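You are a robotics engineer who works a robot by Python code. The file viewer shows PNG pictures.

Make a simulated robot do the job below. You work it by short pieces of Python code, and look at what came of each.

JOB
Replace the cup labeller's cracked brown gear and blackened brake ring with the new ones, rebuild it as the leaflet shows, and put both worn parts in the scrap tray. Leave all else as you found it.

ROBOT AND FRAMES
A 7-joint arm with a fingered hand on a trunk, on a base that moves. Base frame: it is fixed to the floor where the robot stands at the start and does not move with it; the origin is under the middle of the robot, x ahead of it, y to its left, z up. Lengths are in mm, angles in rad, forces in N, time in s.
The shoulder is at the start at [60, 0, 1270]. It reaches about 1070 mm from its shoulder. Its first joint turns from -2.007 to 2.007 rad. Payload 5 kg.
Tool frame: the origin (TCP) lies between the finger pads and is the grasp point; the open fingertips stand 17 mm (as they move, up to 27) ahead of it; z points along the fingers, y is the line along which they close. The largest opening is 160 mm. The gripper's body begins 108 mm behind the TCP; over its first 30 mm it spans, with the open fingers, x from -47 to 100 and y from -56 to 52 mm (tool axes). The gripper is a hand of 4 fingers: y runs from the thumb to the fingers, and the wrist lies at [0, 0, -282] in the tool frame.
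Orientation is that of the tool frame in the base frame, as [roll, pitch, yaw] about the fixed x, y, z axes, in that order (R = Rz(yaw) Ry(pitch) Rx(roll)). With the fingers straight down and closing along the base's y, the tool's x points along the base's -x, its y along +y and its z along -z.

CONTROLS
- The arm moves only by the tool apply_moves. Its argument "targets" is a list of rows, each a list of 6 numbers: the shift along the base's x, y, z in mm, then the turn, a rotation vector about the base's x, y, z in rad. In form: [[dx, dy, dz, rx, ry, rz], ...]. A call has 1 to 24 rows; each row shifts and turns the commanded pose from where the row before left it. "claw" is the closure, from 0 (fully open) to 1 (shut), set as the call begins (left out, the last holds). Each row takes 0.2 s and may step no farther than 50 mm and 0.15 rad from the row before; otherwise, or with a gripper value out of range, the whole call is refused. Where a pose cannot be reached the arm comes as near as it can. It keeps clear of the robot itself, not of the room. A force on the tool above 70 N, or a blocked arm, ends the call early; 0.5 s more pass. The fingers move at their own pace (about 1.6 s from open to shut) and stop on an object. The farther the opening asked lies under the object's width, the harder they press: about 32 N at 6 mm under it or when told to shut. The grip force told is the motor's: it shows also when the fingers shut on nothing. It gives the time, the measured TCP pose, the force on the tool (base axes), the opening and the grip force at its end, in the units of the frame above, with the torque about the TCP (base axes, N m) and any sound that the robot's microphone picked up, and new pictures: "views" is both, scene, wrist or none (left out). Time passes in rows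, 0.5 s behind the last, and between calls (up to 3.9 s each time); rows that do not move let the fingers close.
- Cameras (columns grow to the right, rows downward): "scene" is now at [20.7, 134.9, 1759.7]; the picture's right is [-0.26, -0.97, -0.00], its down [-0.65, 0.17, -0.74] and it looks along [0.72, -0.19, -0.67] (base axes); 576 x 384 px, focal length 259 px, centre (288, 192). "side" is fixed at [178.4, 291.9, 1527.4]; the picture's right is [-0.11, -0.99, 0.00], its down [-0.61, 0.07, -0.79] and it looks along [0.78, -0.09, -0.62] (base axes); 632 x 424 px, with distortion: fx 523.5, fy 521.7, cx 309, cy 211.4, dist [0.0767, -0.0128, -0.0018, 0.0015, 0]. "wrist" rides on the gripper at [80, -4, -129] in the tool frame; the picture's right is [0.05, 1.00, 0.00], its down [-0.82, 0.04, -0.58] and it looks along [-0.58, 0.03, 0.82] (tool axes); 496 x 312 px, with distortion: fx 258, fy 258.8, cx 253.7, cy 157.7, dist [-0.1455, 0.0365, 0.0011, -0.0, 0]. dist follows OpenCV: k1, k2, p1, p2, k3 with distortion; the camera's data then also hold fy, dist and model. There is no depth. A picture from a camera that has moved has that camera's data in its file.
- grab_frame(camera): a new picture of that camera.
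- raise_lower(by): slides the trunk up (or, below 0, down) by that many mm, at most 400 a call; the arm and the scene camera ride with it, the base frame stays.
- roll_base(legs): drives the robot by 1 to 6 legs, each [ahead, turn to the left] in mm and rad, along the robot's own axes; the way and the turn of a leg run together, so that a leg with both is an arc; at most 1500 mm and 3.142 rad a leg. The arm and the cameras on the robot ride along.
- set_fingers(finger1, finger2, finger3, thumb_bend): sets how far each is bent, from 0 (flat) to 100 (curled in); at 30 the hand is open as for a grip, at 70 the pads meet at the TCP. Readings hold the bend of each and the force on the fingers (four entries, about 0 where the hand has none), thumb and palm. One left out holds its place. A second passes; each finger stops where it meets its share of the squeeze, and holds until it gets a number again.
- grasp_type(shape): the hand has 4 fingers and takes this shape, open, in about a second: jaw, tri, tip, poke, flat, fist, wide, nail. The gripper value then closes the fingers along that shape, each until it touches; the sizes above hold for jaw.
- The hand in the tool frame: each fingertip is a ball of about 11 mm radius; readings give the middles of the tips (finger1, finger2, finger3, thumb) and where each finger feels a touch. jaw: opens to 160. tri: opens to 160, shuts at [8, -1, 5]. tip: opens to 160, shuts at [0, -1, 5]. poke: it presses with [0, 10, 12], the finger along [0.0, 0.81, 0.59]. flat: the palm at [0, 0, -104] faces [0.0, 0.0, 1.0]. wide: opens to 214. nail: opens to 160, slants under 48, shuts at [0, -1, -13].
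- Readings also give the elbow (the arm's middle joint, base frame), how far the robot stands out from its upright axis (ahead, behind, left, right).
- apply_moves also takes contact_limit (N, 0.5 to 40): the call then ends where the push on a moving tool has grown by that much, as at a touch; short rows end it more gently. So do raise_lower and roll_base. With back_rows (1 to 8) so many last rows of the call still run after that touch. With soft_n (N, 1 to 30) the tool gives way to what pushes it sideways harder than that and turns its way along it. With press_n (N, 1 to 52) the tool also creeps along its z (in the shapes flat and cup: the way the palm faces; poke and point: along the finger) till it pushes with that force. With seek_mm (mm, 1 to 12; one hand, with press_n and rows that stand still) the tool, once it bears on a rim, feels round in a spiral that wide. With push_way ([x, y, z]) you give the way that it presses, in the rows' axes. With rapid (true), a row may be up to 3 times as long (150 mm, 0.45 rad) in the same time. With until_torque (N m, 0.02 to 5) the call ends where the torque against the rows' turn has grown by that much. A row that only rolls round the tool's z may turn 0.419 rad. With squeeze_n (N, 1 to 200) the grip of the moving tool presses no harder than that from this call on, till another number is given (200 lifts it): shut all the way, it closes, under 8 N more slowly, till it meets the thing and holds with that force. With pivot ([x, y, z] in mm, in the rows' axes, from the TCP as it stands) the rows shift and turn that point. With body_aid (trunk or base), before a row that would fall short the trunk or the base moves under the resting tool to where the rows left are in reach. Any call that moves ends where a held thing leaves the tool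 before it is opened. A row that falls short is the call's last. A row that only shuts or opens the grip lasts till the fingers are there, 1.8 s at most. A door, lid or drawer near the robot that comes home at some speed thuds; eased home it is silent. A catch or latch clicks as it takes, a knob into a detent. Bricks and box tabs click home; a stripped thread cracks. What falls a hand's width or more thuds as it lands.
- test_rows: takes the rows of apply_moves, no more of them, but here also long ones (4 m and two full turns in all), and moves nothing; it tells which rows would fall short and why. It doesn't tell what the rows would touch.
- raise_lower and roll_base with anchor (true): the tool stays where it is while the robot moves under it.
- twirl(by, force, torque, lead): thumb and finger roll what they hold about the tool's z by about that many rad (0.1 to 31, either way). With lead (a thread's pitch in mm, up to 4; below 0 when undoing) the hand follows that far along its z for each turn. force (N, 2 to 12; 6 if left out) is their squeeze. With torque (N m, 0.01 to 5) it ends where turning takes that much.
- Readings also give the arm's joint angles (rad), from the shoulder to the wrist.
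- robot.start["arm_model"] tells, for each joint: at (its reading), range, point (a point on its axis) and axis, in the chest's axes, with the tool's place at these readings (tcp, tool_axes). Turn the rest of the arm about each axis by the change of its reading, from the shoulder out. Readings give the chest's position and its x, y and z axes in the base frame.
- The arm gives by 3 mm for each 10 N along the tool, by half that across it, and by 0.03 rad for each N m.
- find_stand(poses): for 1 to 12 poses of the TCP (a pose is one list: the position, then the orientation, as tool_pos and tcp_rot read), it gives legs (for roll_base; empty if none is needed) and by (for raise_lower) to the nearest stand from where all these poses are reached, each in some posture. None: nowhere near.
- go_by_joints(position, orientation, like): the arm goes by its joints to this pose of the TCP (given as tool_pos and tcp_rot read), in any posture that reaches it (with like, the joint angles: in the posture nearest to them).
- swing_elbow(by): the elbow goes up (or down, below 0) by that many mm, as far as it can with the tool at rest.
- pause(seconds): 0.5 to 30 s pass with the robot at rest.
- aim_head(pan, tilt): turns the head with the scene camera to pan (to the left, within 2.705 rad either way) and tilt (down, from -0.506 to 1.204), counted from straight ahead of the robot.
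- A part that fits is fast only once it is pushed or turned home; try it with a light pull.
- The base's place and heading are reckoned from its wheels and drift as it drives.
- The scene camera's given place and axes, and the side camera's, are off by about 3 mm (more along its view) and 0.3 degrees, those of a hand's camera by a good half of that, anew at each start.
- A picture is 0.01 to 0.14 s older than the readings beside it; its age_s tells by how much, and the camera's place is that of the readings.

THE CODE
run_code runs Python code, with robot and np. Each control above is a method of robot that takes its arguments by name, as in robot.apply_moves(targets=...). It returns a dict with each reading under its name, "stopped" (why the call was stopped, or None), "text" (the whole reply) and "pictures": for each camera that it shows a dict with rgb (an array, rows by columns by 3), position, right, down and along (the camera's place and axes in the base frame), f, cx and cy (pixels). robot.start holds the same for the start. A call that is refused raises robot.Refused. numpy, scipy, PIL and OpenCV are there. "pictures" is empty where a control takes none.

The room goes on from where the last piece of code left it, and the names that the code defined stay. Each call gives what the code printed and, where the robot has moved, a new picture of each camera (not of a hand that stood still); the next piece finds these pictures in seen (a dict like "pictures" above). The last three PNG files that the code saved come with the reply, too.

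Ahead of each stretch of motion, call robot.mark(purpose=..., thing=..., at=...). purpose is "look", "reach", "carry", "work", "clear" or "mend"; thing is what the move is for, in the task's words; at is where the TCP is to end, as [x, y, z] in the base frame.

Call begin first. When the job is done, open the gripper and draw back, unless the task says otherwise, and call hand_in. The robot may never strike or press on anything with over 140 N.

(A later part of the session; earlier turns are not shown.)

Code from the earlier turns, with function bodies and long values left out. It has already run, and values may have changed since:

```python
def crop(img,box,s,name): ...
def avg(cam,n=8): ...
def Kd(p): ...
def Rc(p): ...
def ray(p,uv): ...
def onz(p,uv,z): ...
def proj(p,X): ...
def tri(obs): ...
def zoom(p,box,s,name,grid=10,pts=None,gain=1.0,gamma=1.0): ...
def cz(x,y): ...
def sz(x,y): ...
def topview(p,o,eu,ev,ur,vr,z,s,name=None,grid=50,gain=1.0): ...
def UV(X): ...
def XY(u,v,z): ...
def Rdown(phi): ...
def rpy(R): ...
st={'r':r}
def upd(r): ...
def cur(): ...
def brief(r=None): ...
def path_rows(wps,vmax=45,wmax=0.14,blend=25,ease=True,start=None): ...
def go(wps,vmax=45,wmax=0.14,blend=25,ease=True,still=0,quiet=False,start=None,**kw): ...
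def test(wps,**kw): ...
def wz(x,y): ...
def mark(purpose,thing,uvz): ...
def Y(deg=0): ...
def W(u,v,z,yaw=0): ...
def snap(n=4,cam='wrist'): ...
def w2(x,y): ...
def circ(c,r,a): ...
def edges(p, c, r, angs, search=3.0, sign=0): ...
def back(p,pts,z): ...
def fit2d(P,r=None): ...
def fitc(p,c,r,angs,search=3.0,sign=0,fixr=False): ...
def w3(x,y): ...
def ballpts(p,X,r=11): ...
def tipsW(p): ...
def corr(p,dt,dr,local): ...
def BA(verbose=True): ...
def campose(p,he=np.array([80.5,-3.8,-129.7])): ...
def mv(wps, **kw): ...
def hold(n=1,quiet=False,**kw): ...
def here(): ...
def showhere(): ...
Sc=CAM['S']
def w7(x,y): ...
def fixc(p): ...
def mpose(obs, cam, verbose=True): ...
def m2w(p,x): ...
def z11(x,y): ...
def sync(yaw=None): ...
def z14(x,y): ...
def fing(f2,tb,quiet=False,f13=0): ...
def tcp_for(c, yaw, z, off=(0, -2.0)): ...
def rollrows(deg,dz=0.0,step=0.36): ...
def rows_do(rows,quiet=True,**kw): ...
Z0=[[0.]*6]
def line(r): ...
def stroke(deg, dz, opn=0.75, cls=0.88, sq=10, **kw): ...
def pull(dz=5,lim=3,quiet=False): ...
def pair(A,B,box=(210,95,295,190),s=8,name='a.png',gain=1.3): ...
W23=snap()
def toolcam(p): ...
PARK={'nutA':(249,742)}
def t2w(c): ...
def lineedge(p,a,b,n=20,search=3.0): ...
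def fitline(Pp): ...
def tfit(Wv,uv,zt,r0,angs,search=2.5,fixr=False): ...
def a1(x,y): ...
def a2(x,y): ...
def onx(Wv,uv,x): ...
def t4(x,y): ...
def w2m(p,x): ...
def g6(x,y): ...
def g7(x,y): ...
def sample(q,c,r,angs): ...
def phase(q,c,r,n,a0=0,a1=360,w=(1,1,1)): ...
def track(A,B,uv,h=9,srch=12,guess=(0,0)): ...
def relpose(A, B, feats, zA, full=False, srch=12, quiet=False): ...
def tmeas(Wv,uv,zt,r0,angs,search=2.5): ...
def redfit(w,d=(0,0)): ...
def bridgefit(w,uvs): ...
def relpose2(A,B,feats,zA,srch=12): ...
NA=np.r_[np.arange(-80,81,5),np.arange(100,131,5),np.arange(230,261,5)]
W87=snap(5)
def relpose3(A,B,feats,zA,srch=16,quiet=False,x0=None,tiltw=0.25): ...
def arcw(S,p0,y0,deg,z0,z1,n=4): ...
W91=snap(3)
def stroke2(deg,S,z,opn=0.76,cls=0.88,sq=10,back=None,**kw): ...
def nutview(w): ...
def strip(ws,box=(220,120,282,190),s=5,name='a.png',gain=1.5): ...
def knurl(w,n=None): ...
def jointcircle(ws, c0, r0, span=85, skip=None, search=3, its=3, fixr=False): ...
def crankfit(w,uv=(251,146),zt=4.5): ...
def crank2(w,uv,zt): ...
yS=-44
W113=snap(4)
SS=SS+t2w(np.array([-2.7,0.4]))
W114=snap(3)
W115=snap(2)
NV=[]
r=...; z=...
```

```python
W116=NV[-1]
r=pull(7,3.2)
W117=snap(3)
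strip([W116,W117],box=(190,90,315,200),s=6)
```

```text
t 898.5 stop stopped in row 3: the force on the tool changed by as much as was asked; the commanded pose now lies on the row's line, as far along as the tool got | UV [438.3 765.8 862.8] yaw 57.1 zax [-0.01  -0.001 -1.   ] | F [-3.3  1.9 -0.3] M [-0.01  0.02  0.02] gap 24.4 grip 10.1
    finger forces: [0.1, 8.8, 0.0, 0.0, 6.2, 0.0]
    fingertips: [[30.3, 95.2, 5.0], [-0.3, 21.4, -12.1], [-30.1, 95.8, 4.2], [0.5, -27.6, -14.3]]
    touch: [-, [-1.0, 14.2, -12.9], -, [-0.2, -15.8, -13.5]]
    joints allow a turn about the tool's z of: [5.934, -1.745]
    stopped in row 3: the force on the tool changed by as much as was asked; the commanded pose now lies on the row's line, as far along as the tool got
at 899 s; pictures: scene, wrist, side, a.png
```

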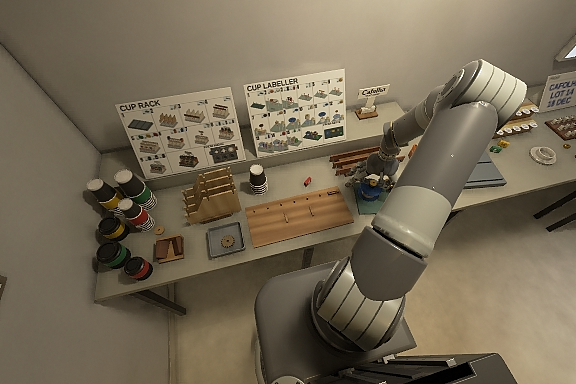

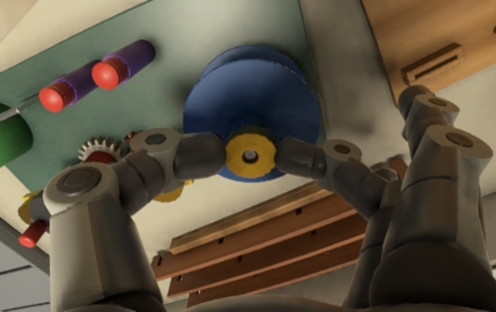

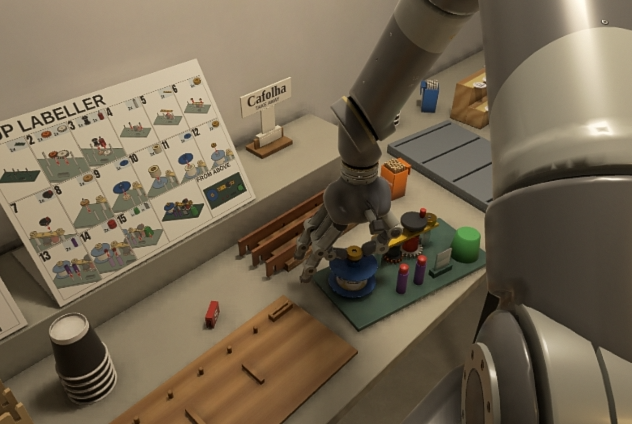

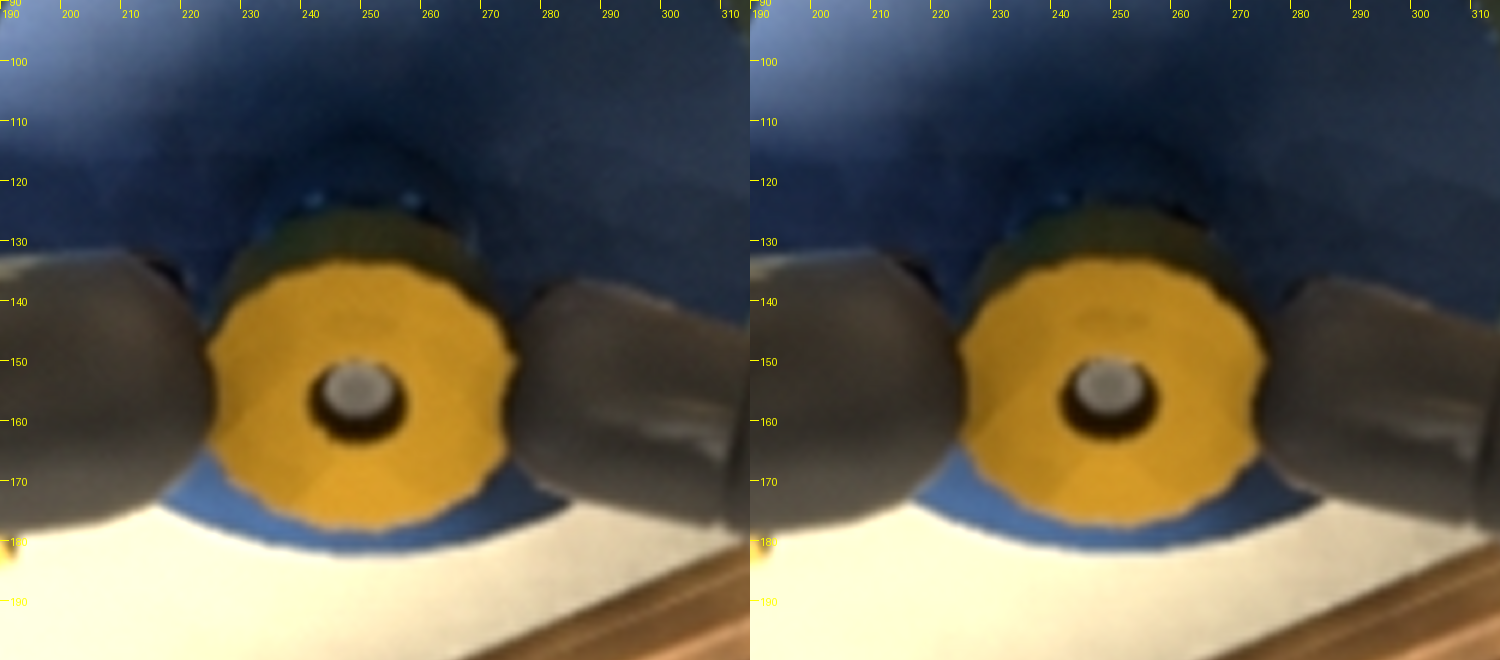

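```python
SS2=SS+np.array([-0.1,-0.3])
st['cmd']=(XY(SS2[0],SS2[1],863.3),st['cmd'][1])
r=stroke2(102,SS2,863.3,until_torque=0.25)
W116=snap(3)
r=pull(7,3.5)
W117=snap(3)
strip([W116,W117],box=(190,90,315,200),s=6)
```

```text
t 903.6 UV [437.7 765.2 864.1] F [-0.5  0.  -0.5] Mz 0.0 gap 23.9 touch [None, [0.7, 13.7, -12.5], None, [-1.2, -16.2, -13.7]] []
t 904.9 stop None | UV [437.5 766.1 870.6] yaw 57.0 zax [-0.003 -0.002 -1.   ] | F [-1.  -0.2 -1. ] M [-0.03  0.04  0.  ] gap 23.9 grip 10.0
    finger forces: [0.1, 8.2, 0.1, 0.0, 8.3, 0.0]
    fingertips: [[30.2, 95.2, 5.1], [0.7, 21.4, -11.7], [-30.0, 93.7, 4.9], [0.2, -25.7, -14.5]]
    touch: [-, [0.4, 13.9, -12.0], -, [-1.3, -16.1, -14.1]]
    joints allow a turn about the tool's z of: [5.934, -1.745]
at 905 s; pictures: scene, wrist, side, a.png
```

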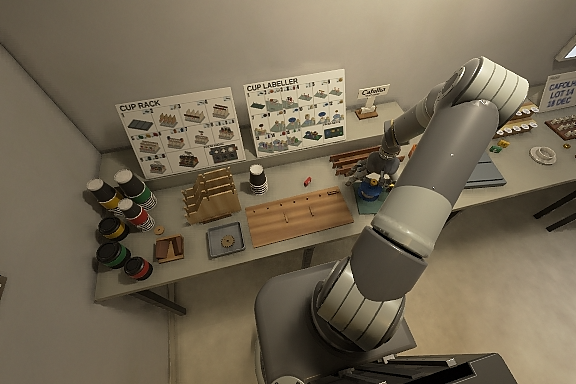

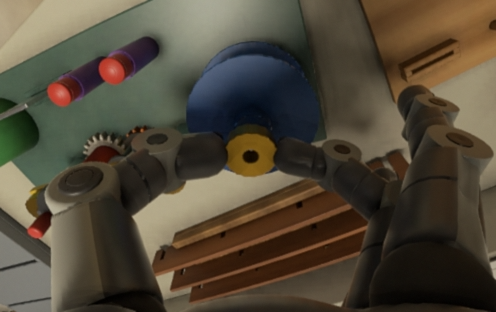

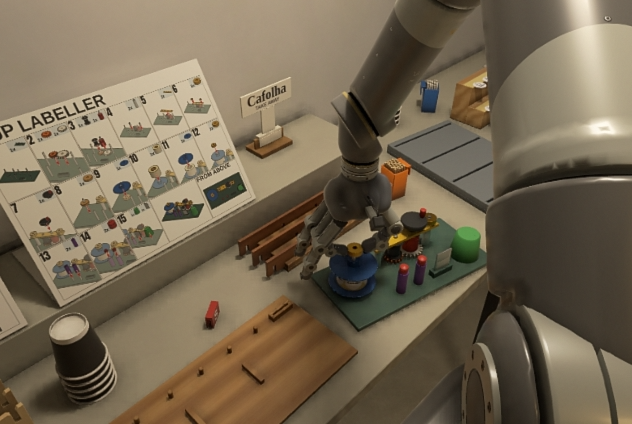

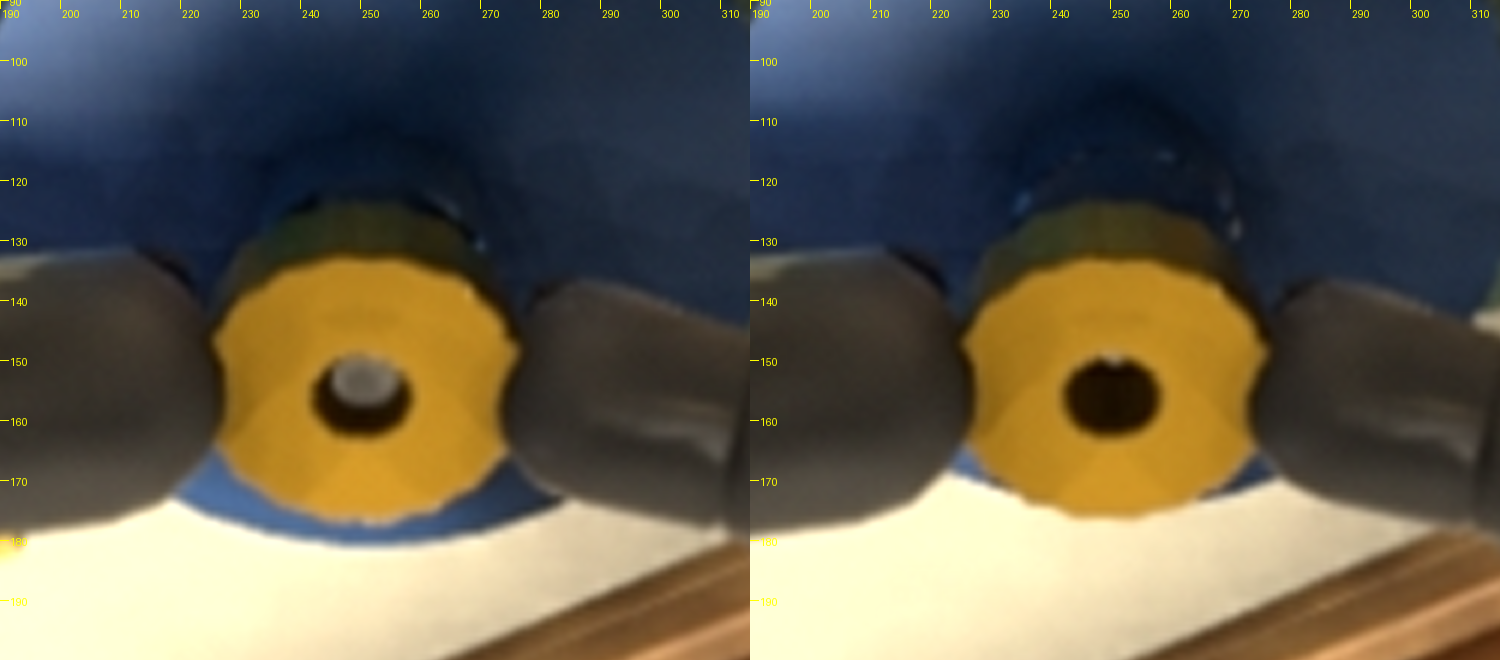

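```python
pn=np.array([249,749.]);PARK['nutS']=(249,749,788.5,0)
mark('carry','spool nut',(249,749,788.5))
yaw0=58
r=mv([W(SS2[0],SS2[1],884,yaw0)],vmax=6,quiet=True,ease=False)
W118=snap(3)
r=mv([W(SS2[0],SS2[1],905,yaw0),W(pn[0],pn[1],895,0),W(pn[0],pn[1],800,0)],vmax=38,blend=25,quiet=True)
r=mv([W(pn[0],pn[1],788.3,0)],vmax=4)
W119=snap(2)
r=hold(2,claw=0.76)
W120=snap(3)
strip([W118,W119,W120],box=(190,70,315,200),s=4)
```

```text
t 909.8 stop None | UV [251.5 749.9 791.4] yaw -0.6 zax [ 0.006  0.015 -1.   ] | F [-0.4 -1.   6.5] M [ 0.71 -0.02  0.04] gap 23.8 grip 9.7
    finger forces: [3.8, 8.4, 3.4, 0.1, 8.4, 0.0]
    fingertips: [[30.1, 96.3, 4.9], [-0.5, 21.0, -12.4], [-30.0, 96.4, 3.8], [0.2, -25.7, -14.5]]
    touch: [[29.7, 96.2, 13.7], [1.0, 13.6, -12.1], [-29.7, 96.0, 12.1], [-1.1, -16.1, -13.8]]
    joints allow a turn about the tool's z of: [4.712, -3.491]
t 912.3 stop None | UV [251.5 750.3 791.7] yaw -0.7 zax [ 0.01   0.021 -1.   ] | F [ 0.6 -0.6  0.5] M [-0.01 -0.01  0.02] gap 38.0 grip 0.0
    mean force: [-0.12, -0.18, 0.38]
    finger forces: [0.1, 0.0, 0.1, 0.0, 0.1, 0.0]
    fingertips: [[30.1, 125.0, -13.8], [0.7, 29.4, -12.6], [-29.6, 123.5, -14.0], [-0.3, -32.0, -13.4]]
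    joints allow a turn about the tool's z of: [4.712, -3.491]
at 912 s; pictures: scene, wrist, side, a.png
```

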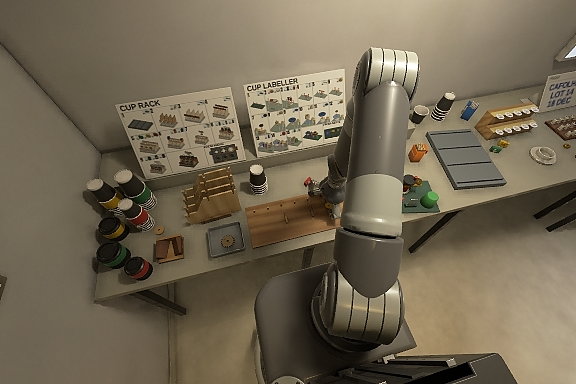

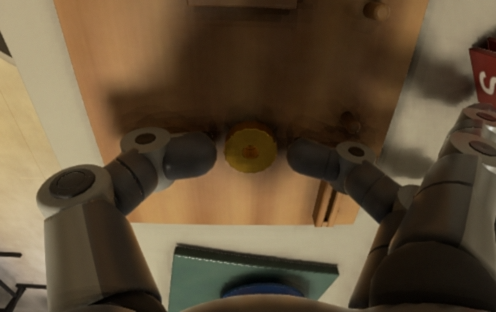

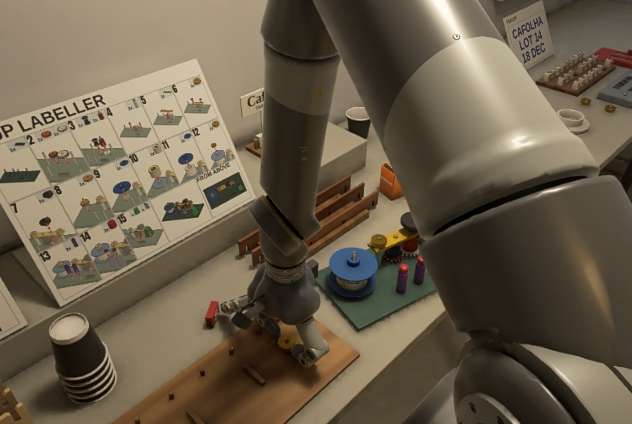

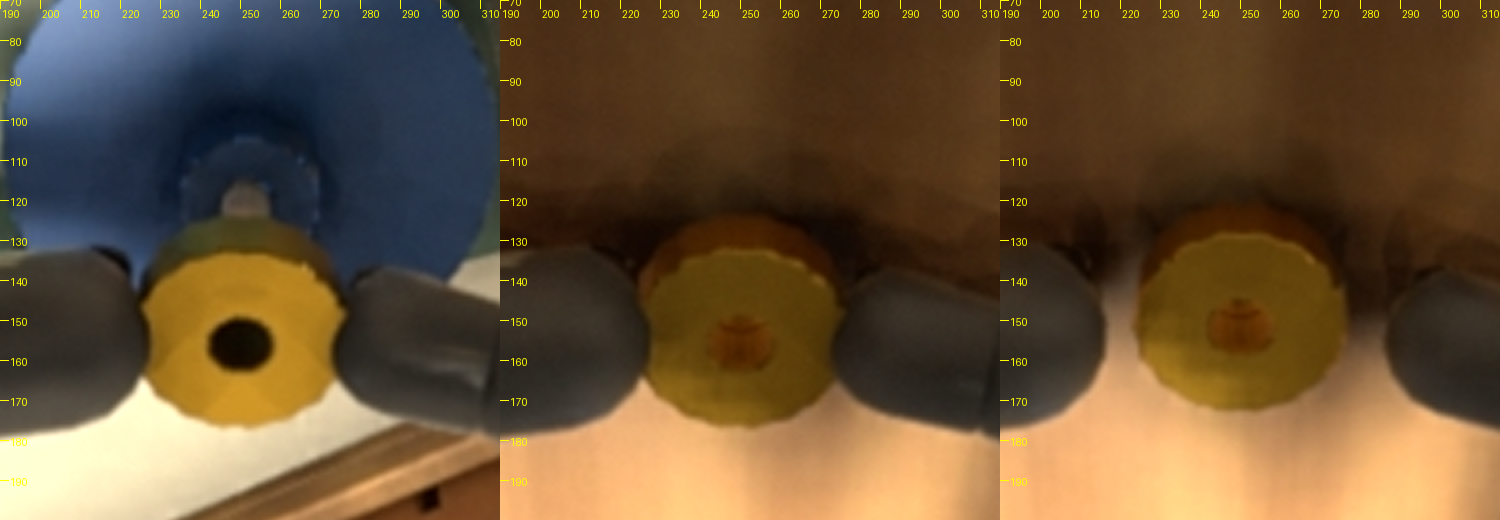

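```python
S120=snap(8,'side')
zoom(S120,(315,230,395,305),12,'a.png',gain=1.3)
x=jointcircle([W113,W114,W115,W116,W117,W118,W87,W23,W91],(437.5,766,845),42,span=180,search=3)
zoom(W118,(215,85,290,150),14,'b.png',gain=2.2)
print(UV(campose(W118)[0]),UV(W118['tcp'][0]))
```

```text
[437.74 766.37 844.55  42.91] rms 0.51 [73, 72, 73, 72, 73, 73, 47, 47, 63]
[438.57439263 765.49202893 884.20011566] [438.67338026 766.22513366 885.4       ]
at 912 s; pictures: a.png, b.png
```

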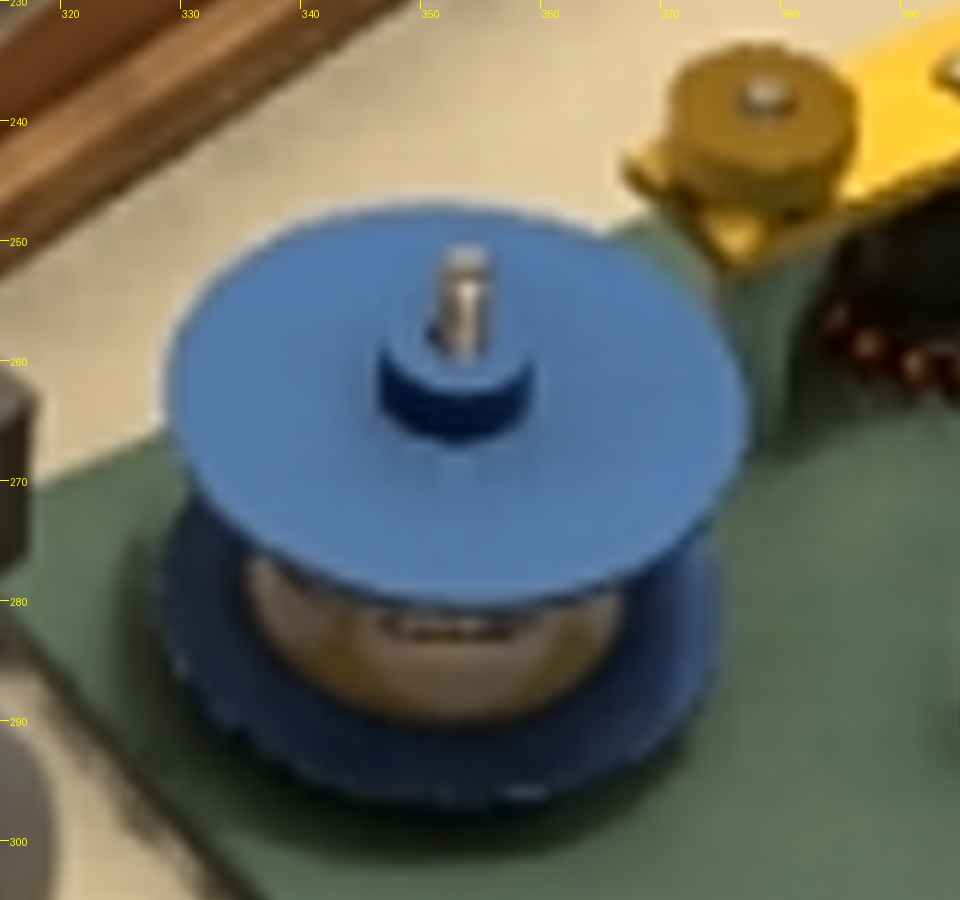

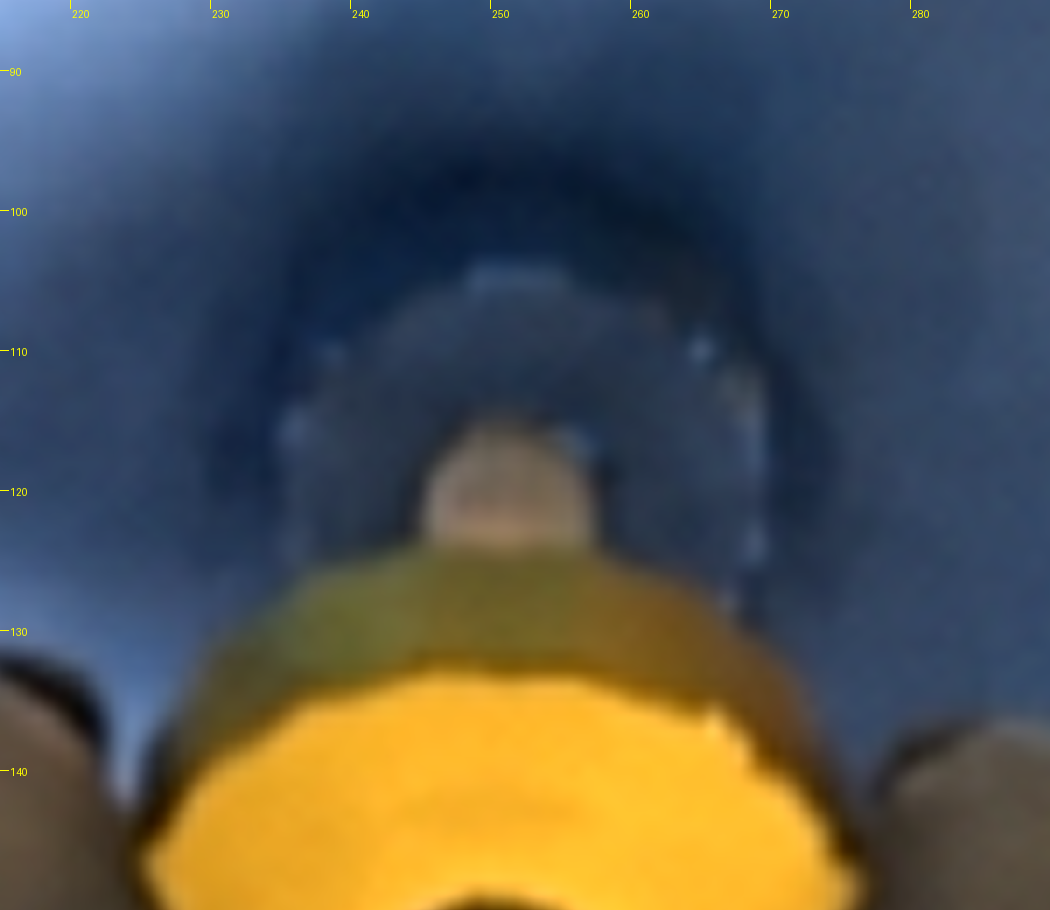

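```python
st['cmd']=(XY(249,749,789.5),Y(0))
SP=np.array([437.4,766.2])
mark('reach','upper flange',(SP[0],SP[1],854.5))
r=mv([W(249,749,885,0),W(SP[0]-30,SP[1],905,0),W(SP[0],SP[1],895,0),W(SP[0],SP[1],868,0)],vmax=38,blend=25,claw=0.78)
showhere()
W121=snap(5)
for zt in (-13,-11,-9):
    c,r_,res=tfit(W121,(251,132),zt,11.7,np.r_[np.arange(90,271,6)],search=4);print('hub',c.round(2),round(r_,2),np.abs(res).max().round(2))
c,r_,res=tfit(W121,(251,122),-23,42.7,np.r_[np.arange(-40,41,5),np.arange(100,261,5)],search=4);print('flange',c.round(2),round(r_,2),np.abs(res).max().round(2))
zoom(W121,(180,50,330,190),8,'a.png',gain=1.9)
```

```text
t 914.5 stop None | UV [439.1 764.9 868. ] yaw -0.4 zax [-0.004  0.007 -1.   ] | F [-0.3  0.6 -0.4] M [ 0.02 -0.    0.  ] gap 35.8 grip 0.1
    finger forces: [0.0, 0.1, 0.0, 0.1, 0.0, 0.1]
    fingertips: [[30.1, 125.0, -13.8], [-0.3, 26.9, -12.0], [-29.8, 125.1, -15.2], [-0.6, -30.0, -14.2]]
    joints allow a turn about the tool's z of: [4.887, -2.793]
true UV [438.45 764.25 866.64] yaw -0.65 zax [-7.1e-03  8.0e-04 -1.0e+00]
hub [  0.74  -0.48 -13.  ] 11.89 0.13
hub [ -0.38  -0.54 -11.  ] 11.73 0.13
hub [-1.52 -0.6  -9.  ] 11.57 0.12
flange [  0.06  -0.81 -23.  ] 45.26 0.24
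at 915 s; pictures: scene, wrist, side, a.png
```

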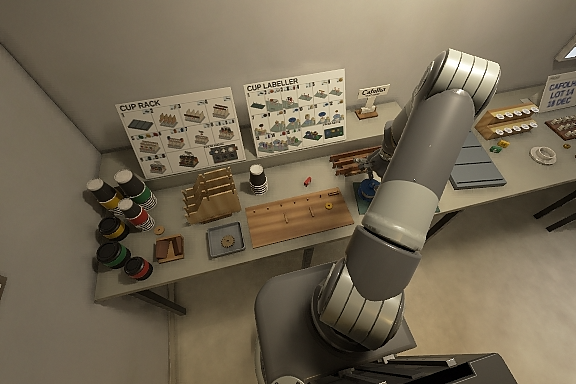

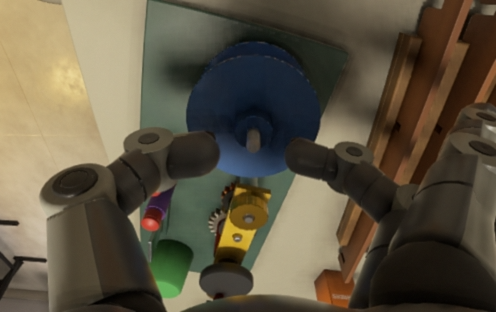

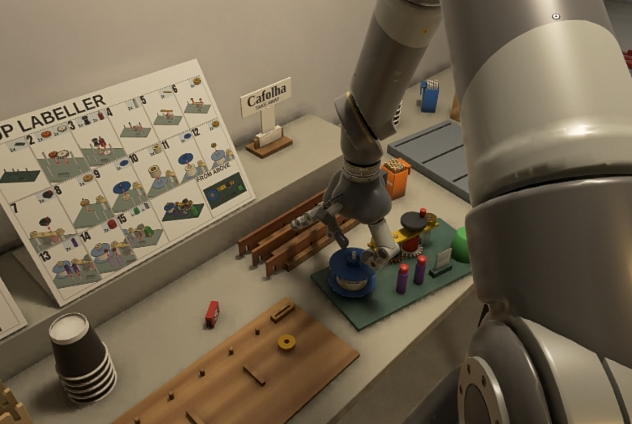

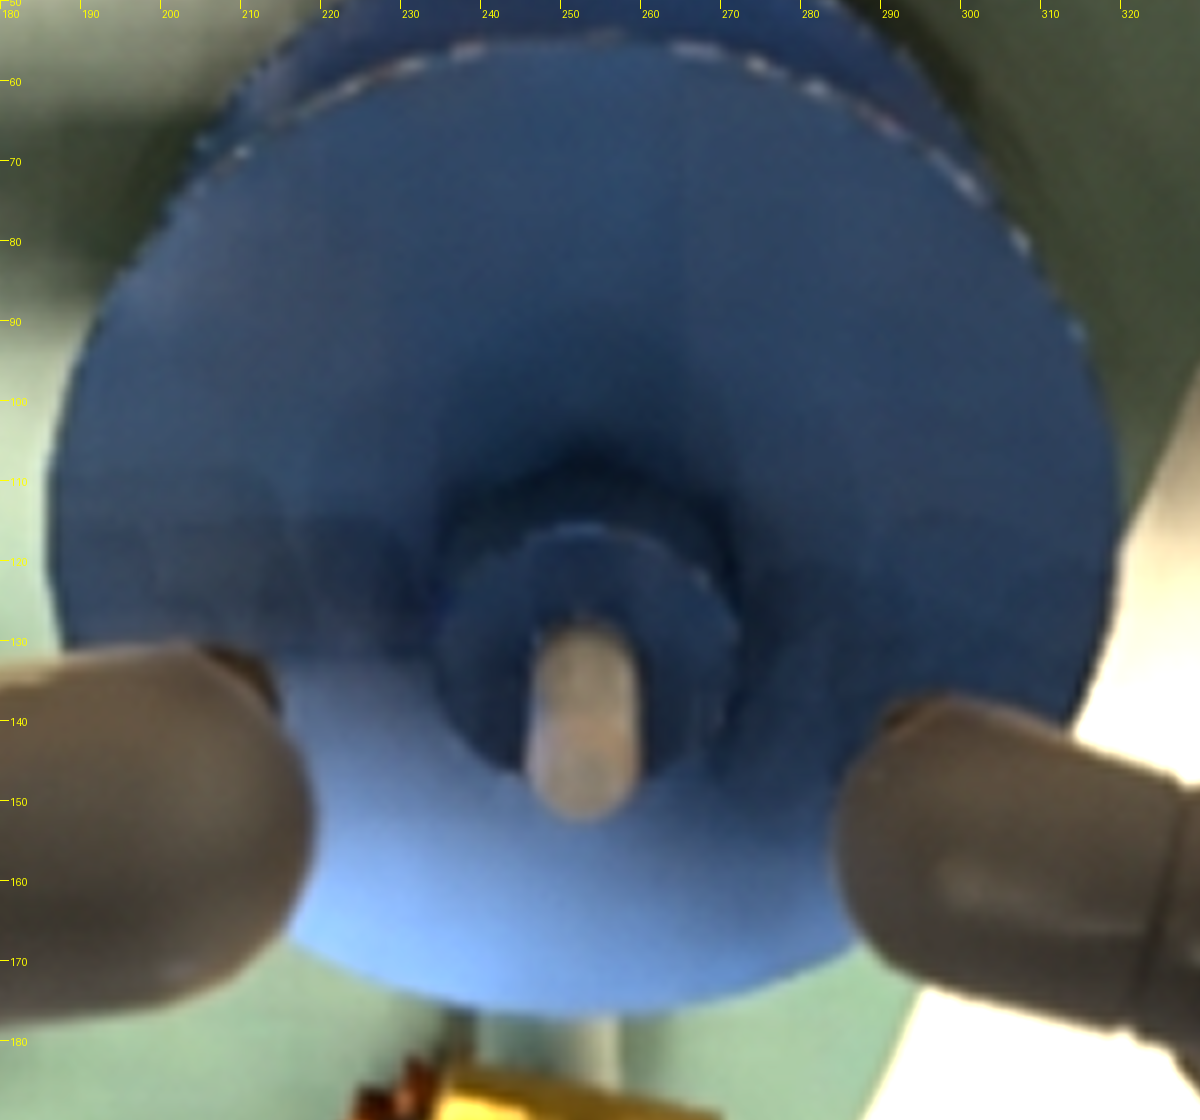

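```python
q=toolcam(W121)
for zt in (3,4.5,6): print('stud',UV(onz(q,(252.7,147.3),zt)).round(2))
for zt in (-25,-22,-19):
    c,r_,res=tfit(W121,(252.5,121.5),zt,43,np.r_[np.arange(-35,36,5),np.arange(95,125,4),np.arange(235,266,4)],search=4);print('flange',c.round(2),round(r_,2),np.abs(res).max().round(2))
# stud top by triangulation
obs=[(W121,(252.7,147.3)),(W113,(252.5,136.7)),(W114,(251.2,162.3)),(W87,(344.3,50.3)),(W23,(354.7,57.3)),(W91,(121.7,102.7)),(W116,(250.7,153.3))]
```

```text
stud [ 1.71 -0.83  3.  ]
stud [ 0.74 -0.87  4.5 ]
stud [-0.23 -0.91  6.  ]
flange [  1.55  -0.9  -25.  ] 45.53 0.21
flange [-1.0e-02 -9.7e-01 -2.2e+01] 44.63 0.2
flange [ -1.58  -1.04 -19.  ] 43.74 0.19
at 915 s; pictures: none, as the robot has not moved
```

```python
e1=SP+t2w(np.array([-1.0,0.8]))
r=mv([W(e1[0],e1[1],862,0),W(e1[0],e1[1],852.3,0)],vmax=5,blend=2,quiet=True)
r=hold(3,claw=0.93,squeeze_n=12)
W122=snap(4)
mark('carry','upper flange',(283,700,797))
r=mv([W(e1[0],e1[1],866,0)],vmax=4,contact_limit=5)
W123=snap(4)
strip([W122,W123],box=(170,50,335,200),s=4.6,gain=1.8)
```

```text
t 917.5 stop None | UV [436.9 767.  854.1] yaw -0.5 zax [ 0.001  0.005 -1.   ] | F [ 0.3 -0.1  2.8] M [-0.    0.04  0.01] gap 17.6 grip 5.1
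    mean force: [0.09, 0.17, 1.17]
    finger forces: [0.1, 4.7, 0.0, 0.0, 3.5, 0.1]
    fingertips: [[30.0, 113.3, -6.5], [0.0, 17.6, -13.7], [-29.7, 114.1, -6.0], [0.3, -21.7, -13.8]]
    touch: [-, [-1.2, 11.6, -4.5], -, [0.7, -13.2, -4.1]]
    joints allow a turn about the tool's z of: [4.887, -2.793]
t 919.0 stop None | UV [437.9 765.8 865.4] yaw -0.5 zax [-0.     0.006 -1.   ] | F [0.5 0.3 0.5] M [ 0.03 -0.01 -0.04] gap 15.0 grip 11.9
    finger forces: [0.1, 9.9, 0.1, 0.0, 9.9, 0.0]
    fingertips: [[30.3, 97.7, 2.8], [0.0, 18.5, -11.8], [-30.1, 97.6, 2.6], [0.5, -20.1, -12.7]]
    touch: [-, [-0.9, 10.7, -2.3], -, [1.7, -13.4, -2.2]]
    joints allow a turn about the tool's z of: [4.887, -2.793]
at 919 s; pictures: scene, wrist, side, a.png
```

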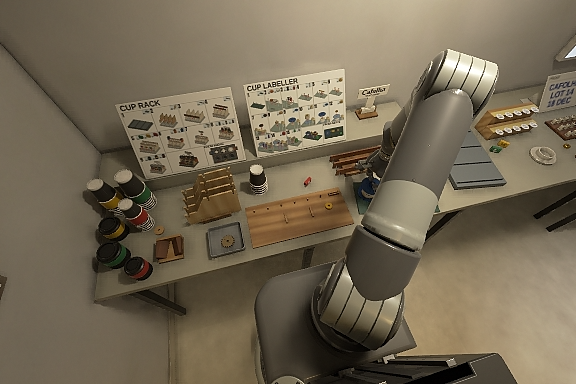

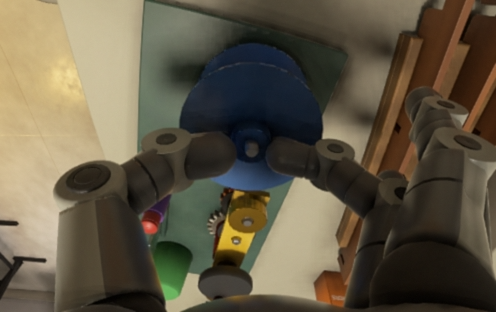

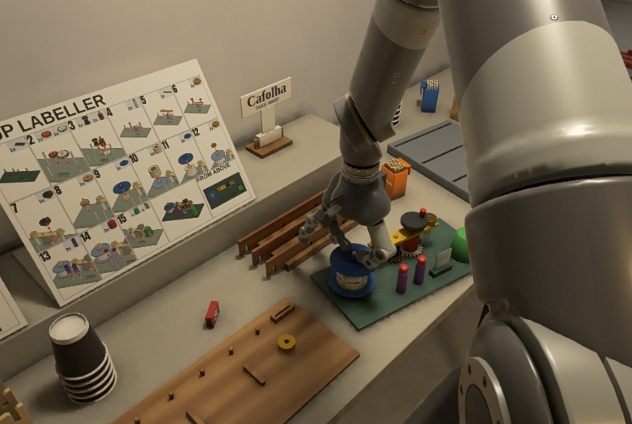

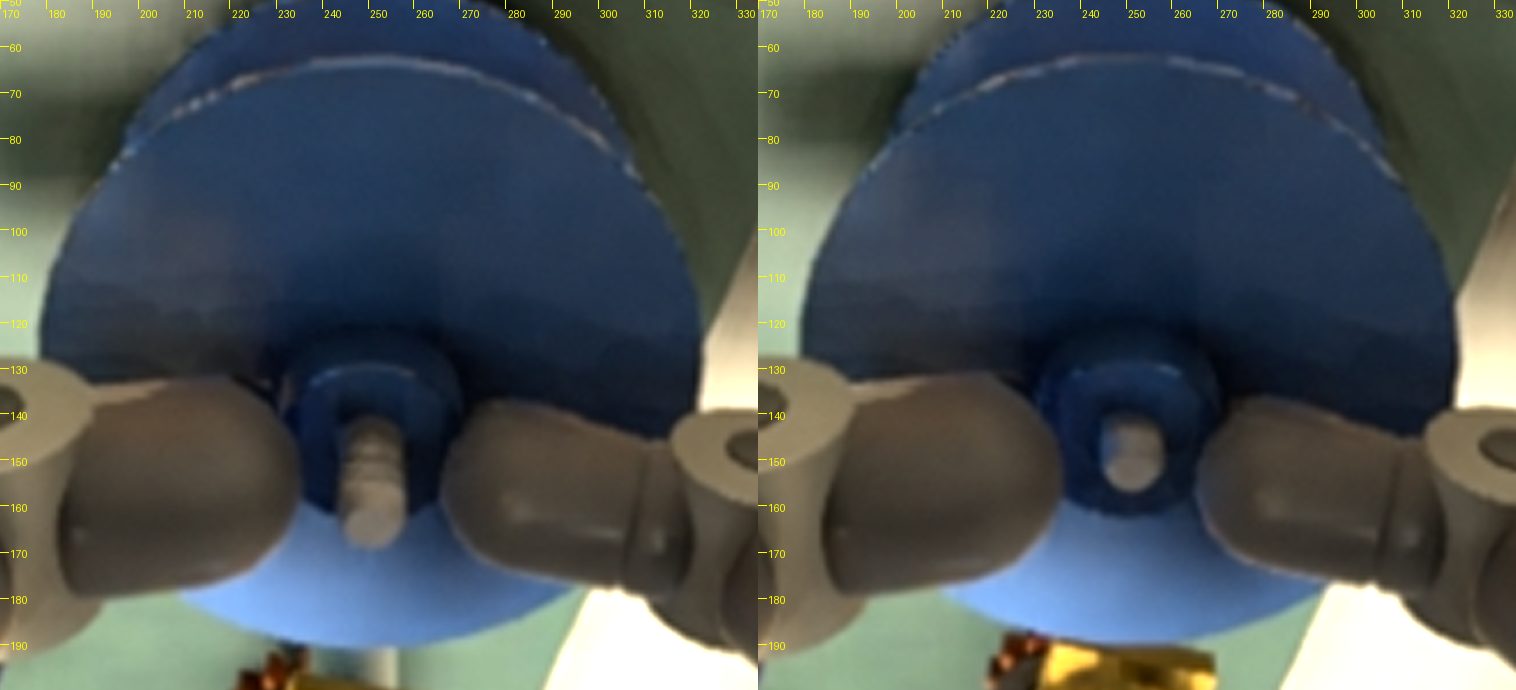

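```python
r=mv([W(e1[0],e1[1],883,0)],vmax=6,quiet=True)
W124=snap(4);print(UV(cur()[0]))
pf=np.array([222,692.]);PARK['upper']=(222,692)
r=mv([W(e1[0],e1[1],908,0),W(pf[0],pf[1],900,0),W(pf[0],pf[1],812,0)],vmax=34,blend=20)
r=upd(robot.set_fingers(finger1=0,finger3=0))
W125=snap(2)
r=mv([W(pf[0],pf[1],795,0)],vmax=3,contact_limit=4)
W126=snap(3)
strip([W124,W125,W126],box=(170,50,335,200),s=3.1,gain=1.8)
```

```text
[437.04995653 765.47380458 882.3       ]
t 922.9 stop None | UV [221.3 691.7 811. ] yaw -0.7 zax [-0.008  0.006 -1.   ] | F [ 0.7 -0.1  1. ] M [-0.    0.01 -0.04] gap 14.9 grip 12.0
    finger forces: [0.0, 9.8, 0.0, 0.0, 9.9, 0.1]
    fingertips: [[30.5, 94.0, 3.6], [0.0, 18.5, -11.8], [-29.0, 94.9, 5.2], [0.5, -20.1, -12.7]]
    touch: [-, [-1.5, 11.3, -2.4], -, [1.7, -12.9, -2.3]]
    joints allow a turn about the tool's z of: [4.712, -3.84]
t 925.8 stop stopped in row 7: the force on the tool changed by as much as was asked; the commanded pose now lies on the row's line, as far along as the tool got | UV [223.4 691.4 799.4] yaw -0.7 zax [-0.008  0.006 -1.   ] | F [-0.5  0.2  1.4] M [-0.01 -0.    0.01] gap 124.4 grip 11.1
    finger forces: [0.0, 10.7, 0.0, 0.0, 11.0, 0.1]
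    fingertips: [[29.4, 114.6, -7.3], [0.0, 18.5, -11.8], [-29.2, 115.0, -7.4], [0.5, -20.1, -12.7]]
    touch: [-, [-0.8, 10.8, -1.9], -, [0.7, -12.3, -1.8]]
    joints allow a turn about the tool's z of: [4.712, -3.84]
    stopped in row 7: the force on the tool changed by as much as was asked; the commanded pose now lies on the row's line, as far along as the tool got
at 926 s; pictures: scene, wrist, side, a.png
```

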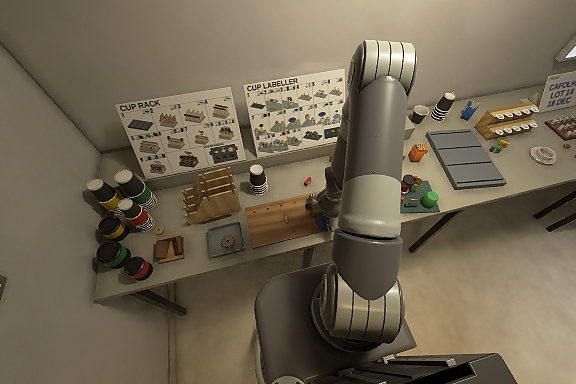

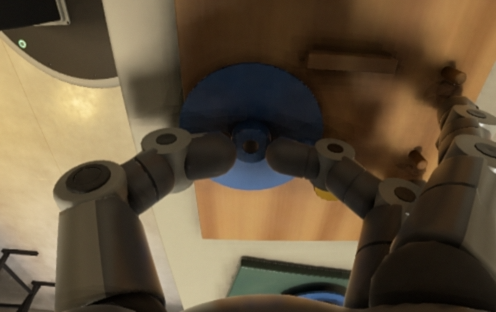

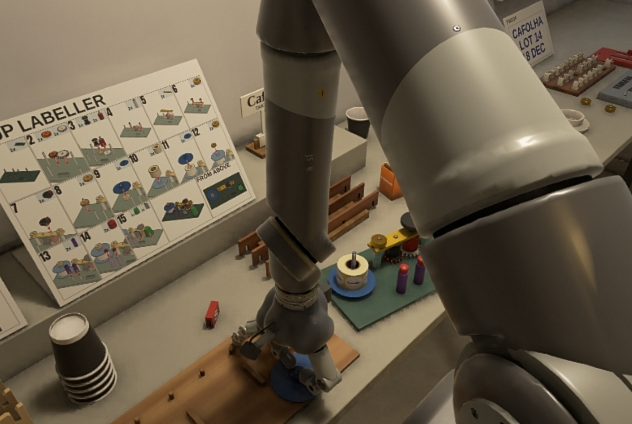

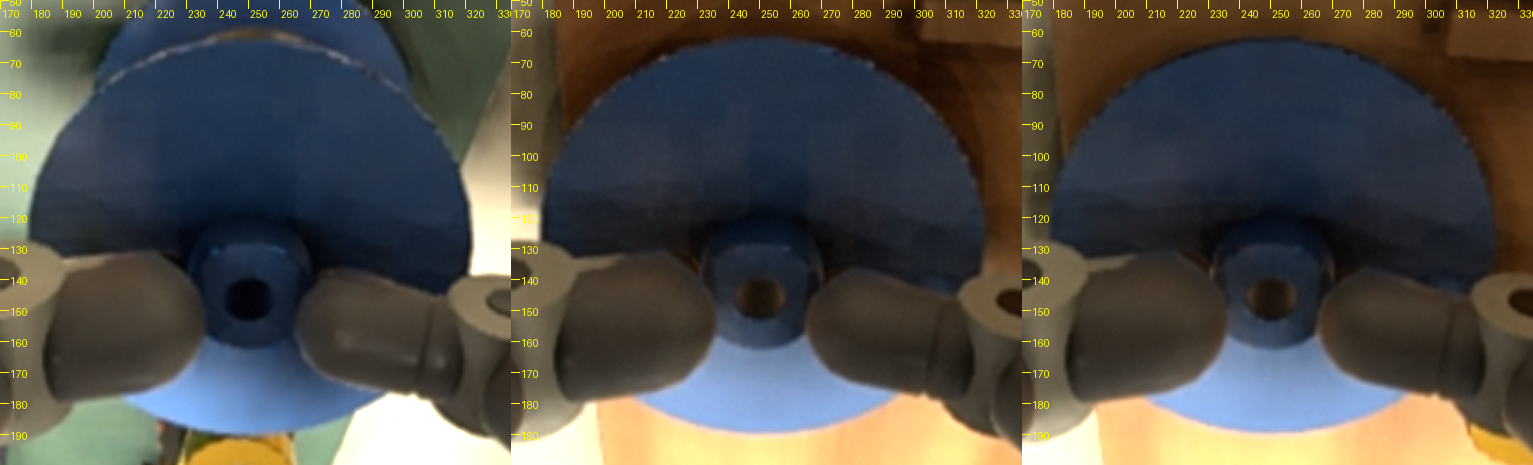

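```python
st['cmd']=(XY(pf[0],pf[1],799),Y(0));PARK['upper']=(222,692,799,0)
mark('clear','upper flange',(222,692,890))
r=hold(2,claw=0.78)
W127=snap(3)
S127=snap(10,'side')
zoom(S127,(315,230,395,305),12,'a.png',gain=1.2)
print(Sc.keys() if isinstance(Sc,dict) else type(Sc))
```

```text
t 927.3 stop None | UV [223.4 691.4 799.2] yaw -0.7 zax [-0.008  0.006 -1.   ] | F [-0.5 -0.3  0.5] M [ 0.02 -0.01  0.  ] gap 35.4 grip 0.1
    mean force: [-0.03, -0.03, 0.25]
    finger forces: [0.0, 0.0, 0.0, 0.0, 0.1, 0.1]
    fingertips: [[29.7, 122.2, -12.3], [-0.1, 27.8, -12.2], [-29.7, 124.0, -14.9], [-0.2, -30.5, -13.6]]
    joints allow a turn about the tool's z of: [4.712, -3.84]
dict_keys(['position', 'right', 'down', 'along', 'f', 'cx', 'cy', 'fy', 'dist', 'model', 'age_s', 'rgb'])
at 927 s; pictures: scene, wrist, side, a.png
```

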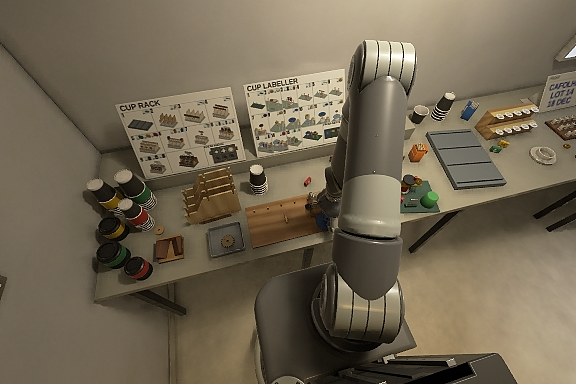

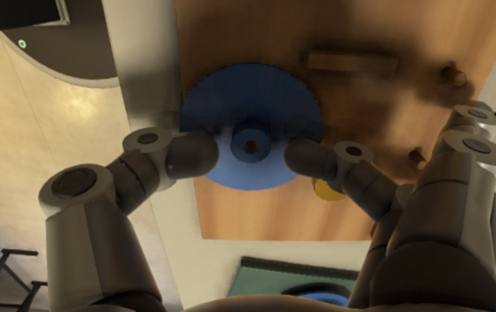

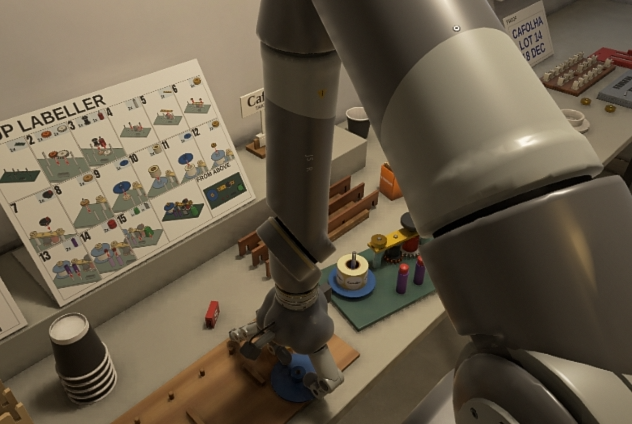

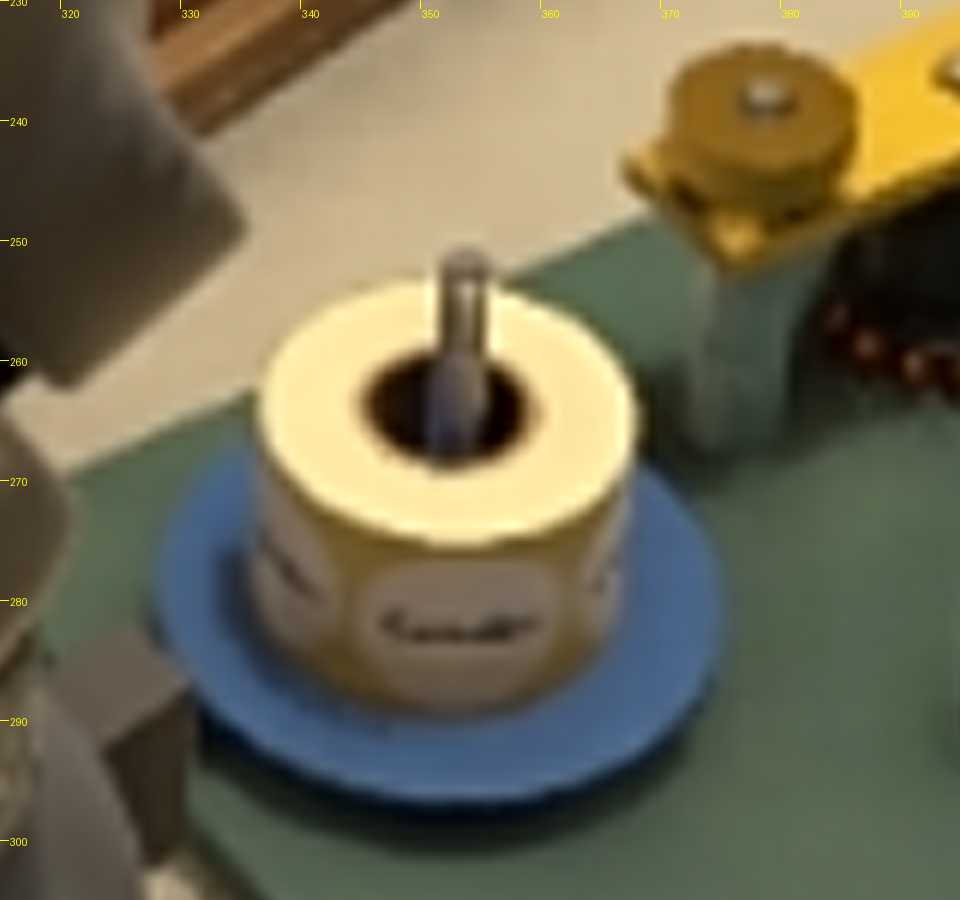

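```python
yR=-45
mark('reach','label roll',(SP[0],SP[1],828))
r=mv([W(222,692,830,0)],vmax=25,quiet=True,ease=False)
r=mv([W(226,694,895,0),W(SP[0]-10,SP[1],905,yR),W(SP[0],SP[1],890,yR),W(SP[0],SP[1],856,yR)],vmax=40,blend=25,claw=0.55)
showhere()
W128=snap(5)
for zt in (-17,-15,-13):
    c,r_,res=tfit(W128,(251.5,128),zt,29.3,np.r_[np.arange(-110,111,5)],search=5);print('roll',c.round(2),round(r_,2),np.abs(res).max().round(2))
zoom(W128,(170,40,340,200),7,'a.png',gain=1.0)
```

```text
t 930.7 stop None | UV [439.4 766.8 854.9] yaw -45.9 zax [ 0.002  0.007 -1.   ] | F [ 0.4 -0.6  0.9] M [-0.02  0.03 -0.01] gap 72.4 grip 0.1
    finger forces: [0.1, 0.1, 0.0, 0.0, 0.0, 0.1]
    fingertips: [[29.7, 122.2, -12.3], [0.8, 47.9, 6.8], [-29.8, 124.9, -15.4], [-0.1, -48.9, 3.9]]
    joints allow a turn about the tool's z of: [4.014, -3.491]
true UV [438.86 765.58 853.69] yaw -45.91 zax [-0.005   0.0058 -1.    ]
roll [  1.31  -1.56 -17.  ] 29.93 0.17
roll [  0.21  -1.59 -15.  ] 29.51 0.17
roll [ -0.91  -1.64 -13.  ] 29.11 0.16
at 931 s; pictures: scene, wrist, side, a.png
```

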